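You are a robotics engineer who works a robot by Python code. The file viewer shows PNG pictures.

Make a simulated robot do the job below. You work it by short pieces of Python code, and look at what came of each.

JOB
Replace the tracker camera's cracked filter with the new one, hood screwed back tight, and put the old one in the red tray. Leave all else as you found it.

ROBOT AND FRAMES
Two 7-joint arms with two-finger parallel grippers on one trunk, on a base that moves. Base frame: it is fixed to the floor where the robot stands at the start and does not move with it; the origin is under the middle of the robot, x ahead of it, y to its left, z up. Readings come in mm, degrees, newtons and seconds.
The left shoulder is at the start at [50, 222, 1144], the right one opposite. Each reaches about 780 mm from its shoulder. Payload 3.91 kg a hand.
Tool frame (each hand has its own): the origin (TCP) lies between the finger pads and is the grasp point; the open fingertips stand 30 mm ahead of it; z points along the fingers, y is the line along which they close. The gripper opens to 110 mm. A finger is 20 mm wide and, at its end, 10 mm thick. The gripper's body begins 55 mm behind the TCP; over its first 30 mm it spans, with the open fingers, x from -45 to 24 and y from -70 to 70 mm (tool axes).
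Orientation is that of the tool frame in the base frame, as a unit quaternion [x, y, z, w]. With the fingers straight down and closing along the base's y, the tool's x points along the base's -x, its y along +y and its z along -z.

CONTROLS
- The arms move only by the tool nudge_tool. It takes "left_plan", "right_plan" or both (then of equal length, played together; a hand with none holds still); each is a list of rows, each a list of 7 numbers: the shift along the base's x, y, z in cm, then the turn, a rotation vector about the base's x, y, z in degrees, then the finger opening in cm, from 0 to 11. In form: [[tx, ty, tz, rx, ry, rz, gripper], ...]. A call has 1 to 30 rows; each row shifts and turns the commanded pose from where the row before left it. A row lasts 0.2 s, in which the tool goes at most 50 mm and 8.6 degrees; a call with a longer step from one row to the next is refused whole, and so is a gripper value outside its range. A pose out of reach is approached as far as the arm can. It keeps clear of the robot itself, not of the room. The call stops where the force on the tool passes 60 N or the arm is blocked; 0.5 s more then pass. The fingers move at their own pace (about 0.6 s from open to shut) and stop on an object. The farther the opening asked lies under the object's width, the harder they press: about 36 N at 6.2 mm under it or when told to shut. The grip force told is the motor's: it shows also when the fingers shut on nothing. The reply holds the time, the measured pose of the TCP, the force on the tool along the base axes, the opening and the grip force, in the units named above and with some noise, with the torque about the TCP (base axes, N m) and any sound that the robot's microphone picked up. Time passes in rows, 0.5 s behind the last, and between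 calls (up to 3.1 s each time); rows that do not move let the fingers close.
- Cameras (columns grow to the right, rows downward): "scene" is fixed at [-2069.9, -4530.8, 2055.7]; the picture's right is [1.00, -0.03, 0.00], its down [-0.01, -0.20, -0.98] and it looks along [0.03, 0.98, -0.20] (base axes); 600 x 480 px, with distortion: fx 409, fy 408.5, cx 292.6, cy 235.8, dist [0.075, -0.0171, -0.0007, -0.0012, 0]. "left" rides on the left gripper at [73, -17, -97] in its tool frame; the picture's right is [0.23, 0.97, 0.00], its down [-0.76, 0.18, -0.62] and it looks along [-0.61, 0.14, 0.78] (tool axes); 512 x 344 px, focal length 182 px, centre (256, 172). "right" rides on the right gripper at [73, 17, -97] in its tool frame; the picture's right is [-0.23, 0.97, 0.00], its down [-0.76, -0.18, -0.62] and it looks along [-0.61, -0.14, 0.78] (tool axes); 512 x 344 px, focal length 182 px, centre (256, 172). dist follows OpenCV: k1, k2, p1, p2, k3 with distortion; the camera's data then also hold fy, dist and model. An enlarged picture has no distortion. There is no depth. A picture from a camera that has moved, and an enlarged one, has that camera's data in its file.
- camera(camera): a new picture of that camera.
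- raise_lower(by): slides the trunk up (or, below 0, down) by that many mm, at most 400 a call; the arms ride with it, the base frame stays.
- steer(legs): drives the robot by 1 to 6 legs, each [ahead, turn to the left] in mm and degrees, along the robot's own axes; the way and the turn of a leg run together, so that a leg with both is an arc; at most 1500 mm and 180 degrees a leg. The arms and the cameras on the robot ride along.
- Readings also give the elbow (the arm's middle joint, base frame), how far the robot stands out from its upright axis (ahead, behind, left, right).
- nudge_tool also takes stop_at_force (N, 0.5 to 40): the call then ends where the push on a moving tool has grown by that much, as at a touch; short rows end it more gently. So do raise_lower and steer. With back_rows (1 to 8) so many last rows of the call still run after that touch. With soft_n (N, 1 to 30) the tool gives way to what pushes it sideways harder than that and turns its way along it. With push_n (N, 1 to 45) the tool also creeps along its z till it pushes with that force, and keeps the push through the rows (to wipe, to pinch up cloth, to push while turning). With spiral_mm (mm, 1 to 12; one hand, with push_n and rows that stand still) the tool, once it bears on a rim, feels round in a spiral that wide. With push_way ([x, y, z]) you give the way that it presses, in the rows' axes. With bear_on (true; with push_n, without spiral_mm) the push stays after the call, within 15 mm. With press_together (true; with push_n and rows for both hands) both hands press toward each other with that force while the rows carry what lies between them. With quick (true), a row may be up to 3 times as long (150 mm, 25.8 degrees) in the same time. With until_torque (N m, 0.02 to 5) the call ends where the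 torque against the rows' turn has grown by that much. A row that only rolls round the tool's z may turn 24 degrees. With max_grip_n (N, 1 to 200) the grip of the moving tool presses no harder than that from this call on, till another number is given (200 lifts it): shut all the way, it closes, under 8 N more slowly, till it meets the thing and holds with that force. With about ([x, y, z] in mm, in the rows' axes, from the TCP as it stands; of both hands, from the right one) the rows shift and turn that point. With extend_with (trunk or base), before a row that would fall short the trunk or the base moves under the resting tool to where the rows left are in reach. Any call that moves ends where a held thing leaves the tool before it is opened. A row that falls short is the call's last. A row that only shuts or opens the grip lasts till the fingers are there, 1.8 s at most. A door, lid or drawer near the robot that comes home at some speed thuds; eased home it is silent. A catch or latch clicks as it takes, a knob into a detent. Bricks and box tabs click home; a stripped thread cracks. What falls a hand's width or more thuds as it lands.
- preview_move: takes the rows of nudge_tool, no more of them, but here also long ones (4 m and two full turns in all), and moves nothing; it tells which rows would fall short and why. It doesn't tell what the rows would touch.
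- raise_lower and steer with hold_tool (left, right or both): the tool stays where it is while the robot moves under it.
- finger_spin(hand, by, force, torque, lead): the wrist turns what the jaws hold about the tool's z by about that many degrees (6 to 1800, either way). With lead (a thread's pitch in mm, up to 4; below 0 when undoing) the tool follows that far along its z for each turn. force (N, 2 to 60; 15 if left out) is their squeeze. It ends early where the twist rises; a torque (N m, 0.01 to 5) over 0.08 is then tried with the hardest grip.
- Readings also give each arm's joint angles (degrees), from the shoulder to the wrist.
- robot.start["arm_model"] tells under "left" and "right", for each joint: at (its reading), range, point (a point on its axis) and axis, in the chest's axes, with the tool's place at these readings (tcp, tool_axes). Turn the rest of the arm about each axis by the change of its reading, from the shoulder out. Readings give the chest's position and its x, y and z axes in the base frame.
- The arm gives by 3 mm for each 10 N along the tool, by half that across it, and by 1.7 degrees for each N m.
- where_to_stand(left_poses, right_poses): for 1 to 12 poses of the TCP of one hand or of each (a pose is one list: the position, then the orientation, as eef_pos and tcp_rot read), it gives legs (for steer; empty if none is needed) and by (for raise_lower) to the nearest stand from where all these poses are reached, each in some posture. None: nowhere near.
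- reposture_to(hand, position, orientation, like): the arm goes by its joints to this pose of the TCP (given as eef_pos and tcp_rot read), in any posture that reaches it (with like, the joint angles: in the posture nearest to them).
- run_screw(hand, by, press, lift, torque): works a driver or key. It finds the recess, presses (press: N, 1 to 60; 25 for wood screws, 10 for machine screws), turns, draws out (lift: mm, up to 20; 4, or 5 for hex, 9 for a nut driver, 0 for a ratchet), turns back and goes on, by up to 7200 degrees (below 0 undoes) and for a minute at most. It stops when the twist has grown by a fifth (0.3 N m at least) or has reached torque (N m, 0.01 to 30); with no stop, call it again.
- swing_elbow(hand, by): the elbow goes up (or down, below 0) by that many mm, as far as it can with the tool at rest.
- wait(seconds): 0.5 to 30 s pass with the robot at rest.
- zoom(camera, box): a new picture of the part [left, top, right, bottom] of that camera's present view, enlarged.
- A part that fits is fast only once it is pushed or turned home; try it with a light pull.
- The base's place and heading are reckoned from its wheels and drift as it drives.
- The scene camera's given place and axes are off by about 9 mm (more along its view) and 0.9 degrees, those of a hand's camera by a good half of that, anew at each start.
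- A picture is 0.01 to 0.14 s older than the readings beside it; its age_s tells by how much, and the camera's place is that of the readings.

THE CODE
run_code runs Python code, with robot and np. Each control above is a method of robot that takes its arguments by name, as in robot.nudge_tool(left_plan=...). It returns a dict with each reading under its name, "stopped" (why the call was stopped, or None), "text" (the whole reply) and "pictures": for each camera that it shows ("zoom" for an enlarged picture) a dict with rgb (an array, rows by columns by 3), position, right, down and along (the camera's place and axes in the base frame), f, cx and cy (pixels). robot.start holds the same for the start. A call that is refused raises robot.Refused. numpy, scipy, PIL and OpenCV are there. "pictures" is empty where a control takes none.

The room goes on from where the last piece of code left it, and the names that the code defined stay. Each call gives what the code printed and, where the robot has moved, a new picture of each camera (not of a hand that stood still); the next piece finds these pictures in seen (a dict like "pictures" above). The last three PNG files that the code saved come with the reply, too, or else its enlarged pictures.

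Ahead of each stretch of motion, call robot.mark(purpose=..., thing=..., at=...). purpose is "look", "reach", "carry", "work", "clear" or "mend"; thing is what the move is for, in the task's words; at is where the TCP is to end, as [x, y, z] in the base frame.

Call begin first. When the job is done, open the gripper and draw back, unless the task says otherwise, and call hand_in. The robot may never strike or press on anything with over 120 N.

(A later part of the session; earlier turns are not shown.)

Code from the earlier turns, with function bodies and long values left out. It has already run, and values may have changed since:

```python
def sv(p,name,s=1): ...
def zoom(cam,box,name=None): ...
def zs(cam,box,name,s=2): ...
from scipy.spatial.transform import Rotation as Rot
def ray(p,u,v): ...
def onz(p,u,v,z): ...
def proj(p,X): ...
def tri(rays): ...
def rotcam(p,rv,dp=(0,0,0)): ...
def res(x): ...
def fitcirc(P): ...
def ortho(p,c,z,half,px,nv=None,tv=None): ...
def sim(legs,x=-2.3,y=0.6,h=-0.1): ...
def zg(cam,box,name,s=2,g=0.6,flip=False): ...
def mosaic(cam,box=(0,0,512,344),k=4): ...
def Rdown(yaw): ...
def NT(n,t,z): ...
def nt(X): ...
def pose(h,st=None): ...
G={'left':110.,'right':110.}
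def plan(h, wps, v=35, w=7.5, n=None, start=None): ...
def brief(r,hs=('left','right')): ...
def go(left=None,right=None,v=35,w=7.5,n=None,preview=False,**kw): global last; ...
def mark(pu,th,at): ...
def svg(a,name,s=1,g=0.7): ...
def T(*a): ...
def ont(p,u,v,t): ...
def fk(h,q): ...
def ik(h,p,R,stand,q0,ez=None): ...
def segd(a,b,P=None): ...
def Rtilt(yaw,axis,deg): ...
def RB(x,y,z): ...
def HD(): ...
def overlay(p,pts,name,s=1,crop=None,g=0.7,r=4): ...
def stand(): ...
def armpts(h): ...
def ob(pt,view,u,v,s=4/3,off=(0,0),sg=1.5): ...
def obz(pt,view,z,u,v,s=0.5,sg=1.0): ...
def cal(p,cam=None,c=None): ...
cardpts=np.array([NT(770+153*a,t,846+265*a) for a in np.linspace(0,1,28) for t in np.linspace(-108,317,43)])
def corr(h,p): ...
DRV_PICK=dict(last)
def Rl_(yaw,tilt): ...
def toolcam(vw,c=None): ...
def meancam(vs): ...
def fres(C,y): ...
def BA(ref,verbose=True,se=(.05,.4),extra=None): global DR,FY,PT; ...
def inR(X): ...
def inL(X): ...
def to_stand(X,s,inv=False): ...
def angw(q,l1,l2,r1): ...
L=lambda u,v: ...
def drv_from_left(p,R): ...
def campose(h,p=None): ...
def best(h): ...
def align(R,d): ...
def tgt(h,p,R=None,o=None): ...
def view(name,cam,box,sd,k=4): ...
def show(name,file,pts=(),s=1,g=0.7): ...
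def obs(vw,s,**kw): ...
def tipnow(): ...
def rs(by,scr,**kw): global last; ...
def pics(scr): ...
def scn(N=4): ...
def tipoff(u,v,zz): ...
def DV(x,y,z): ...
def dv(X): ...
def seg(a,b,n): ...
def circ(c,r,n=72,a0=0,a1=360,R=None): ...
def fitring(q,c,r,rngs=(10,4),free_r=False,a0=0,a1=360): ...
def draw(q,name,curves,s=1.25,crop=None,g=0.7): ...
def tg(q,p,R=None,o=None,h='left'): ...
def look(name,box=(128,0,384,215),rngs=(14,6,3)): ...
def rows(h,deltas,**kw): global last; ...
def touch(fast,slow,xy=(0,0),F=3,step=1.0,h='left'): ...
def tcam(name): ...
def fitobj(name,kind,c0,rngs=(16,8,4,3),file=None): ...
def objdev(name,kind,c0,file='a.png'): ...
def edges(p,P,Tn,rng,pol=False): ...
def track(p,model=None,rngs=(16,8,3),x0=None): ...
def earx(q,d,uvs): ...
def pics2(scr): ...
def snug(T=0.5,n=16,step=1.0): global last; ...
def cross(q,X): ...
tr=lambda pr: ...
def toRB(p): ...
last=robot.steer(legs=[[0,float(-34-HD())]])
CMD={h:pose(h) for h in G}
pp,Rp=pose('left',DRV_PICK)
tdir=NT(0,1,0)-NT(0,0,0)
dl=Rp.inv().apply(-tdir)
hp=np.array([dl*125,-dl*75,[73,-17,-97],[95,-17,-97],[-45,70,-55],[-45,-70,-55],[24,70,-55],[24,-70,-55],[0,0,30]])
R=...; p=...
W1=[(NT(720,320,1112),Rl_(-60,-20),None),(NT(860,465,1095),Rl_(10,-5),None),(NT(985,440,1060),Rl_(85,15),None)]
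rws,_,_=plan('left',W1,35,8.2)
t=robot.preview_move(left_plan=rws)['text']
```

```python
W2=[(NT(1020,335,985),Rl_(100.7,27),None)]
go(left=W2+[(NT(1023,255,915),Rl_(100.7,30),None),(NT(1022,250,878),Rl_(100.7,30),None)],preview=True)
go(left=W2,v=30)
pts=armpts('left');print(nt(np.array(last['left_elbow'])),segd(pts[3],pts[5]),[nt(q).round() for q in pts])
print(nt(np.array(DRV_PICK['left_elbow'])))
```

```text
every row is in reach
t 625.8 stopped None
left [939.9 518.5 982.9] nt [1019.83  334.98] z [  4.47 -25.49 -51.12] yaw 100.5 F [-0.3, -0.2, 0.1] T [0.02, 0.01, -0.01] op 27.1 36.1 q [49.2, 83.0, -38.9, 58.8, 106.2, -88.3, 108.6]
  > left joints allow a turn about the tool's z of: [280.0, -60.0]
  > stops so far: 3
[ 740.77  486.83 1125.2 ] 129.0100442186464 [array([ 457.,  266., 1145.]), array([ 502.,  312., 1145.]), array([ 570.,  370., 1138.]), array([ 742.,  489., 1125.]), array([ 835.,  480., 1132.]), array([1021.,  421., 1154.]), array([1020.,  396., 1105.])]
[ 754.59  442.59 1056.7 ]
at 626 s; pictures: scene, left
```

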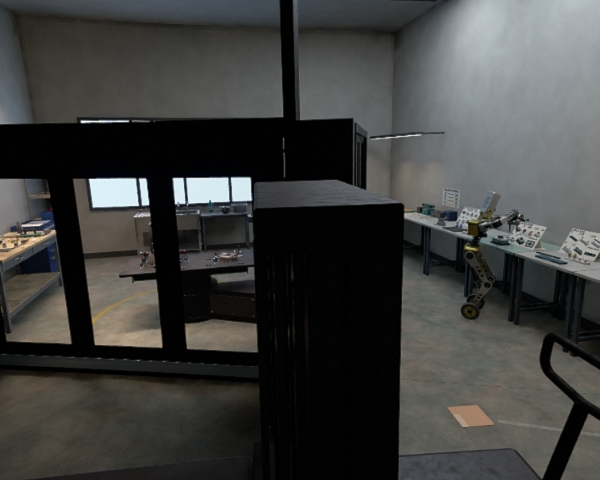

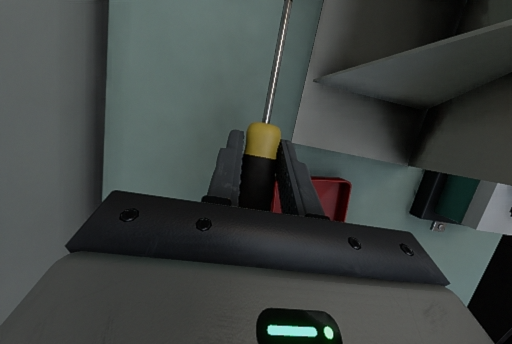

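```python
go(left=[(NT(1023,260,915),Rl_(100.7,30),None),(NT(1022.5,247,894),Rl_(100.7,30),None)],v=25)
pts=armpts('left');print(nt(np.array(last['left_elbow'])),segd(pts[3],pts[5]))
print(last['text'])
```

```text
t 627.8 stopped None
left [958.6 432.1 892.5] nt [1022.16  246.61] z [  5.28 -27.68 -49.89] yaw 100.7 F [-0.5, -0.3, -0.4] T [0.02, 0.0, -0.03] op 27.1 35.8 q [46.1, 72.6, -45.4, 59.4, 106.1, -73.1, 111.8]
  > left joints allow a turn about the tool's z of: [280.0, -60.0]
  > stops so far: 3
[ 758.67  450.68 1082.7 ] 69.11873349148799
time: 627.8
left_eef_pos: [958.6, 432.1, 892.5]
left_tcp_rot: [0.745, -0.617, 0.196, 0.162]
left_wrist_force: [-0.5, -0.3, -0.4]
left_wrist_torque: [0.02, 0.0, -0.03]
left_opening: 27.1
left_gripper_force: 35.8
left_joint angles: [46.1, 72.6, -45.4, 59.4, 106.1, -73.1, 111.8]
left_elbow: [661.8, 583.7, 1082.7]
right_eef_pos: [444.2, -125.6, 1140.5]
right_tcp_rot: [-0.47, 0.883, 0.0, 0.003]
right_wrist_force: [0.5, 0.3, 0.1]
right_wrist_torque: [0.05, -0.01, 0.01]
right_opening: 52.5
right_gripper_force: 0.1
right_joint angles: [116.1, 53.4, -83.1, 113.8, 116.5, -108.1, -24.3]
right_elbow: [204.4, -255.2, 1229.9]
left joints allow a turn about the tool's z of: [280.0, -60.0]
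trunk travel left (down, up): [-386.0, 97.0]
robot x, y, heading: [274.8, 244.2, -33.8]
stands out: [508.0, 293.0, 662.0, 512.0]
chest position: [270.3, 243.0, 1144.6]
chest axes: [[0.83, -0.5578, 0.0], [0.5578, 0.83, 0.0], [0.0001, 0.0, 1.0]]
stops so far: 3
at 628 s; pictures: scene, left
```

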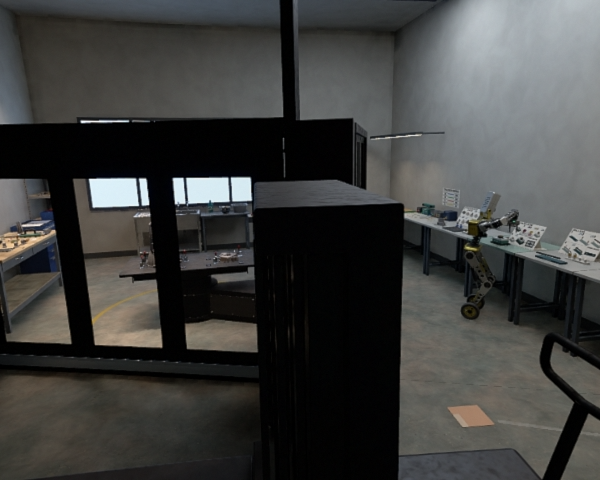

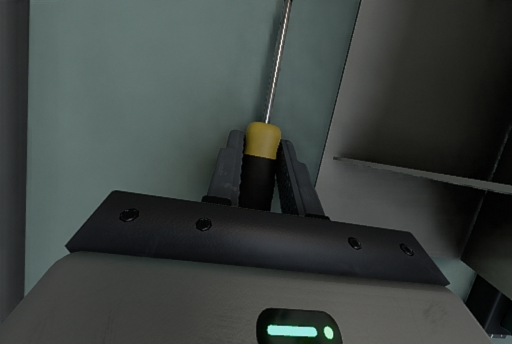

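```python
rows('left',[[0,0,-3]]*3+[[0,0,-1.2]]*6,stop_at_force=2.5)
print(last['text'][:400])
```

```text
t 630.0 stopped stopped in row 9 (left hand): the force on the tool changed by as much as was asked; the commanded pose now lies on the row's line, as far along as the tool got
left [958.2 432.8 882.1] nt [1021.9   247.37] z [  5.28 -27.68 -49.89] yaw 100.7 F [0.4, 0.5, 1.4] T [0.03, 0.0, 0.02] op 27.1 35.9 q [44.9, 72.0, -45.4, 58.8, 106.3, -72.1, 110.9]
  > left joints allow a turn about the tool's z of: [280.0, -60.0]
  > stops so far: 3
  > stopped in row 9 (left hand): the force on the tool changed by as much as was asked; the commanded pose now lies on the row's line, as far along as the tool got
dev [352.31 -49.54 -41.58]
time: 630.0
left_eef_pos: [958.2, 432.8, 882.1]
left_tcp_rot: [0.745, -0.617, 0.196, 0.162]
left_wrist_force: [0.4, 0.5, 1.4]
left_wrist_torque: [0.03, 0.0, 0.02]
left_opening: 27.1
left_gripper_force: 35.9
left_joint angles: [44.9, 72.0, -45.4, 58.8, 106.3, -72.1, 110.9]
left_elbow: [658.9, 585.1, 1080.3]
right_eef_pos: [444.1, -125.7, 1140.4]
right_tcp_rot: [-0.47, 0.883, 0.0, 0.003]
right_wrist
at 630 s; pictures: scene, left
```

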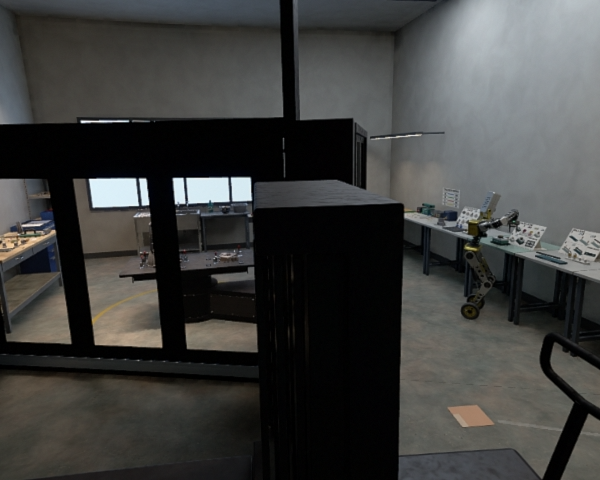

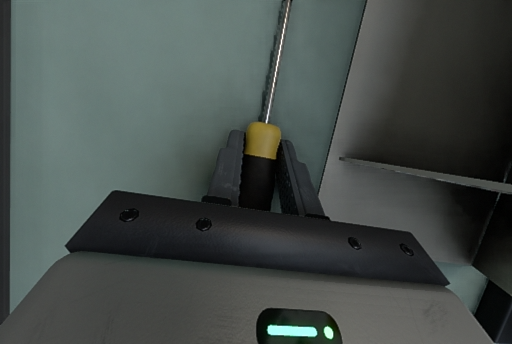

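```python
mark('clear','screwdriver',NT(985,430,1060))
go(left=[(None,None,52)],n=3)
a=robot.camera(camera='left')
```

```text
t 630.9 stopped None
left [960.1 431.6 881.1] nt [1023.54  245.84] z [  5.31 -27.83 -49.81] yaw 100.8 F [0.0, -0.1, -0.2] T [-0.01, 0.03, -0.03] op 52.3 0.1 q [44.8, 72.1, -45.4, 58.7, 106.4, -72.1, 110.8]
  > left joints allow a turn about the tool's z of: [280.0, -60.0]
  > stops so far: 3
at 631 s; pictures: scene, left
```

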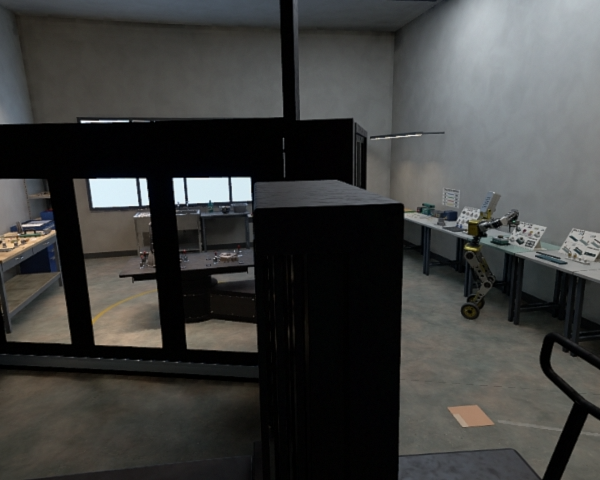

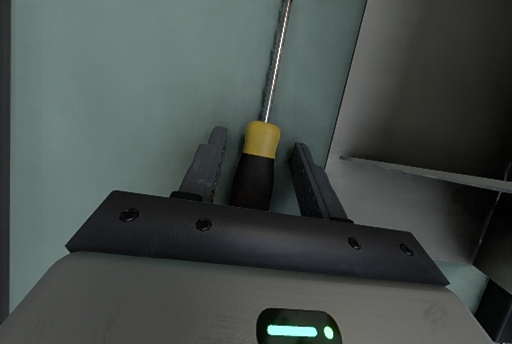

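```python
go(left=[(NT(1023,262,918),Rl_(100.7,30),52),(NT(1020,335,985),Rl_(100.7,27),60),(NT(985,435,1070),Rl_(85,20),80)],v=30)
pts=armpts('left');print(segd(pts[3],pts[5]))
```

```text
t 633.8 stopped None
left [ 885.9  611.8 1070.6] nt [984.09 436.68] z [ -1.62 -19.43 -53.88] yaw 85.1 F [-0.2, 0.1, -0.2] T [-0.02, -0.01, 0.0] op 81.1 0.0 q [61.9, 87.6, -32.8, 52.5, 91.8, -114.0, 88.0]
  > left joints allow a turn about the tool's z of: [260.0, -80.0]
  > stops so far: 3
210.93408905943022
at 634 s; pictures: scene, left
```

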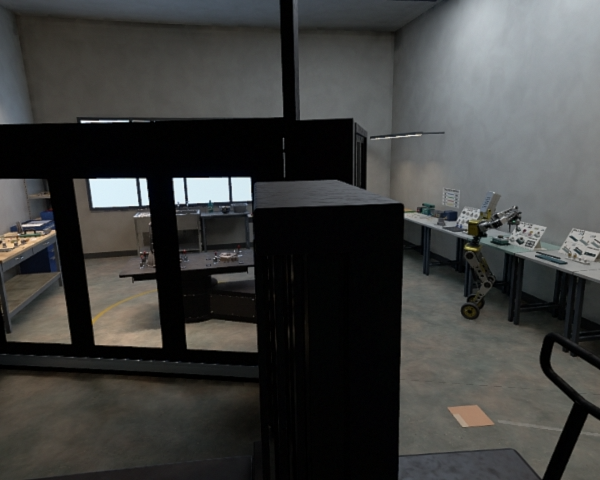

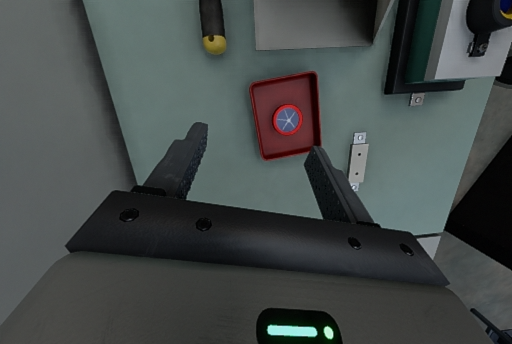

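```python
zg('left',[412,0,512,80],'f1.png',s=1.5)
zg('left',[170,0,400,190],'f2.png',s=1.5)
zg('scene',[470,195,550,265],'f3.png',s=1.5)
c=seen['left']
d=np.array(c['along'])+np.array(c['right'])*(214.5-c['cx'])/c['f']+np.array(c['down'])*(54-c['cy'])/c['f']
P=np.array(c['position']);print('butt',nt(P+d*(863-P[2])/d[2]))
```

```text
butt [1026.21  317.33  863.  ]
at 634 s; pictures: f1.png, f2.png, f3.png
```

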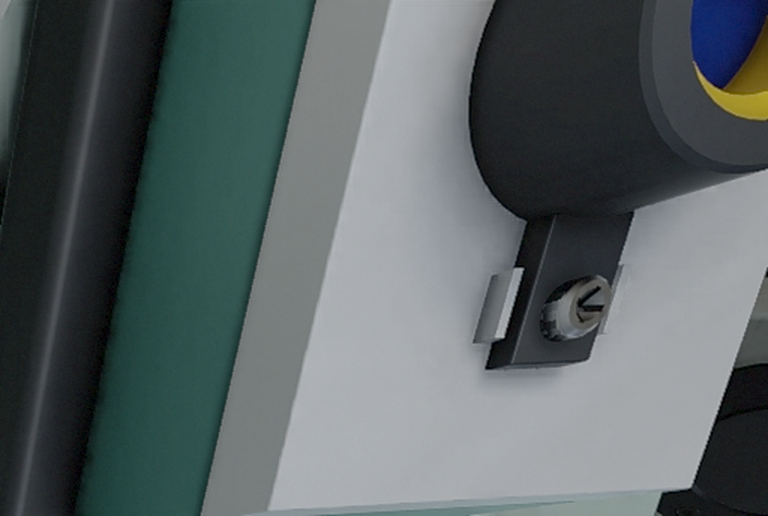

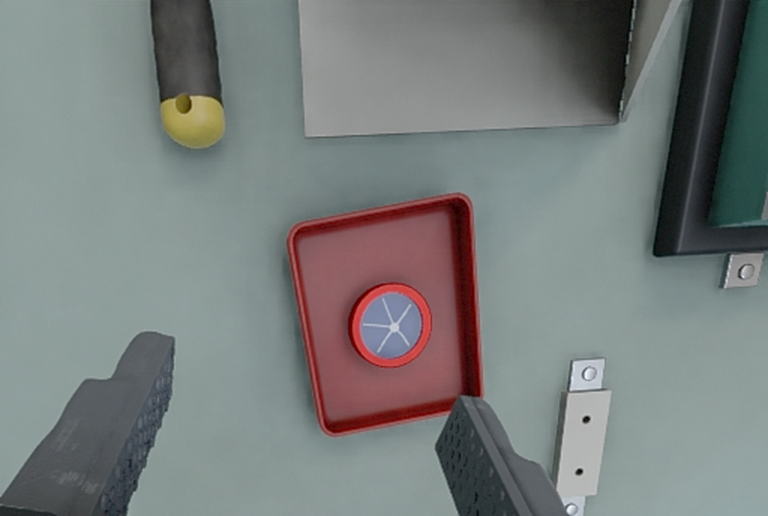

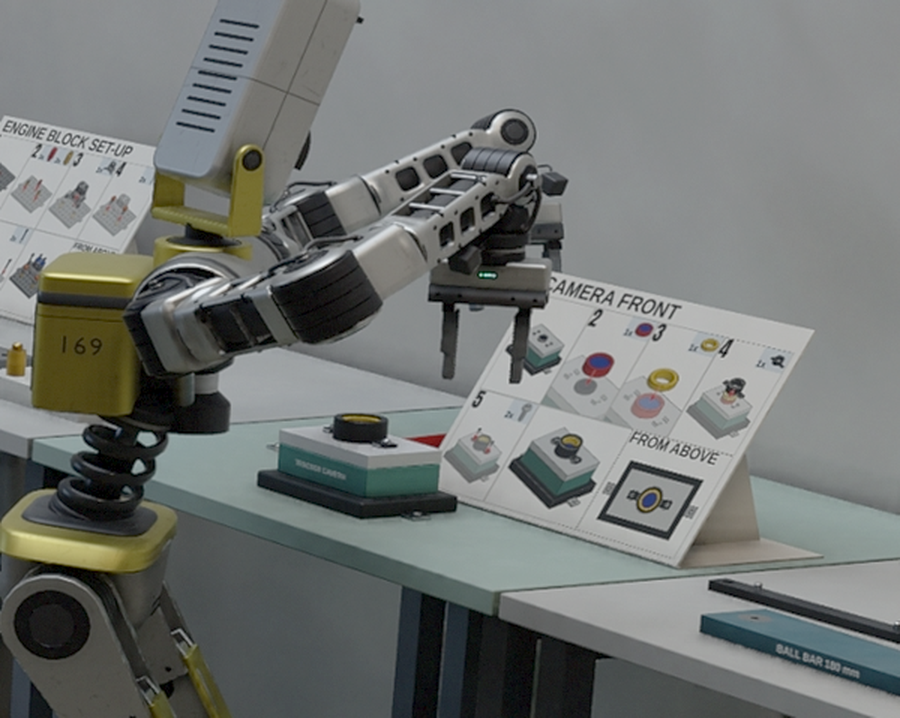

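Request:
hand_in()

```text
Handed in.
```

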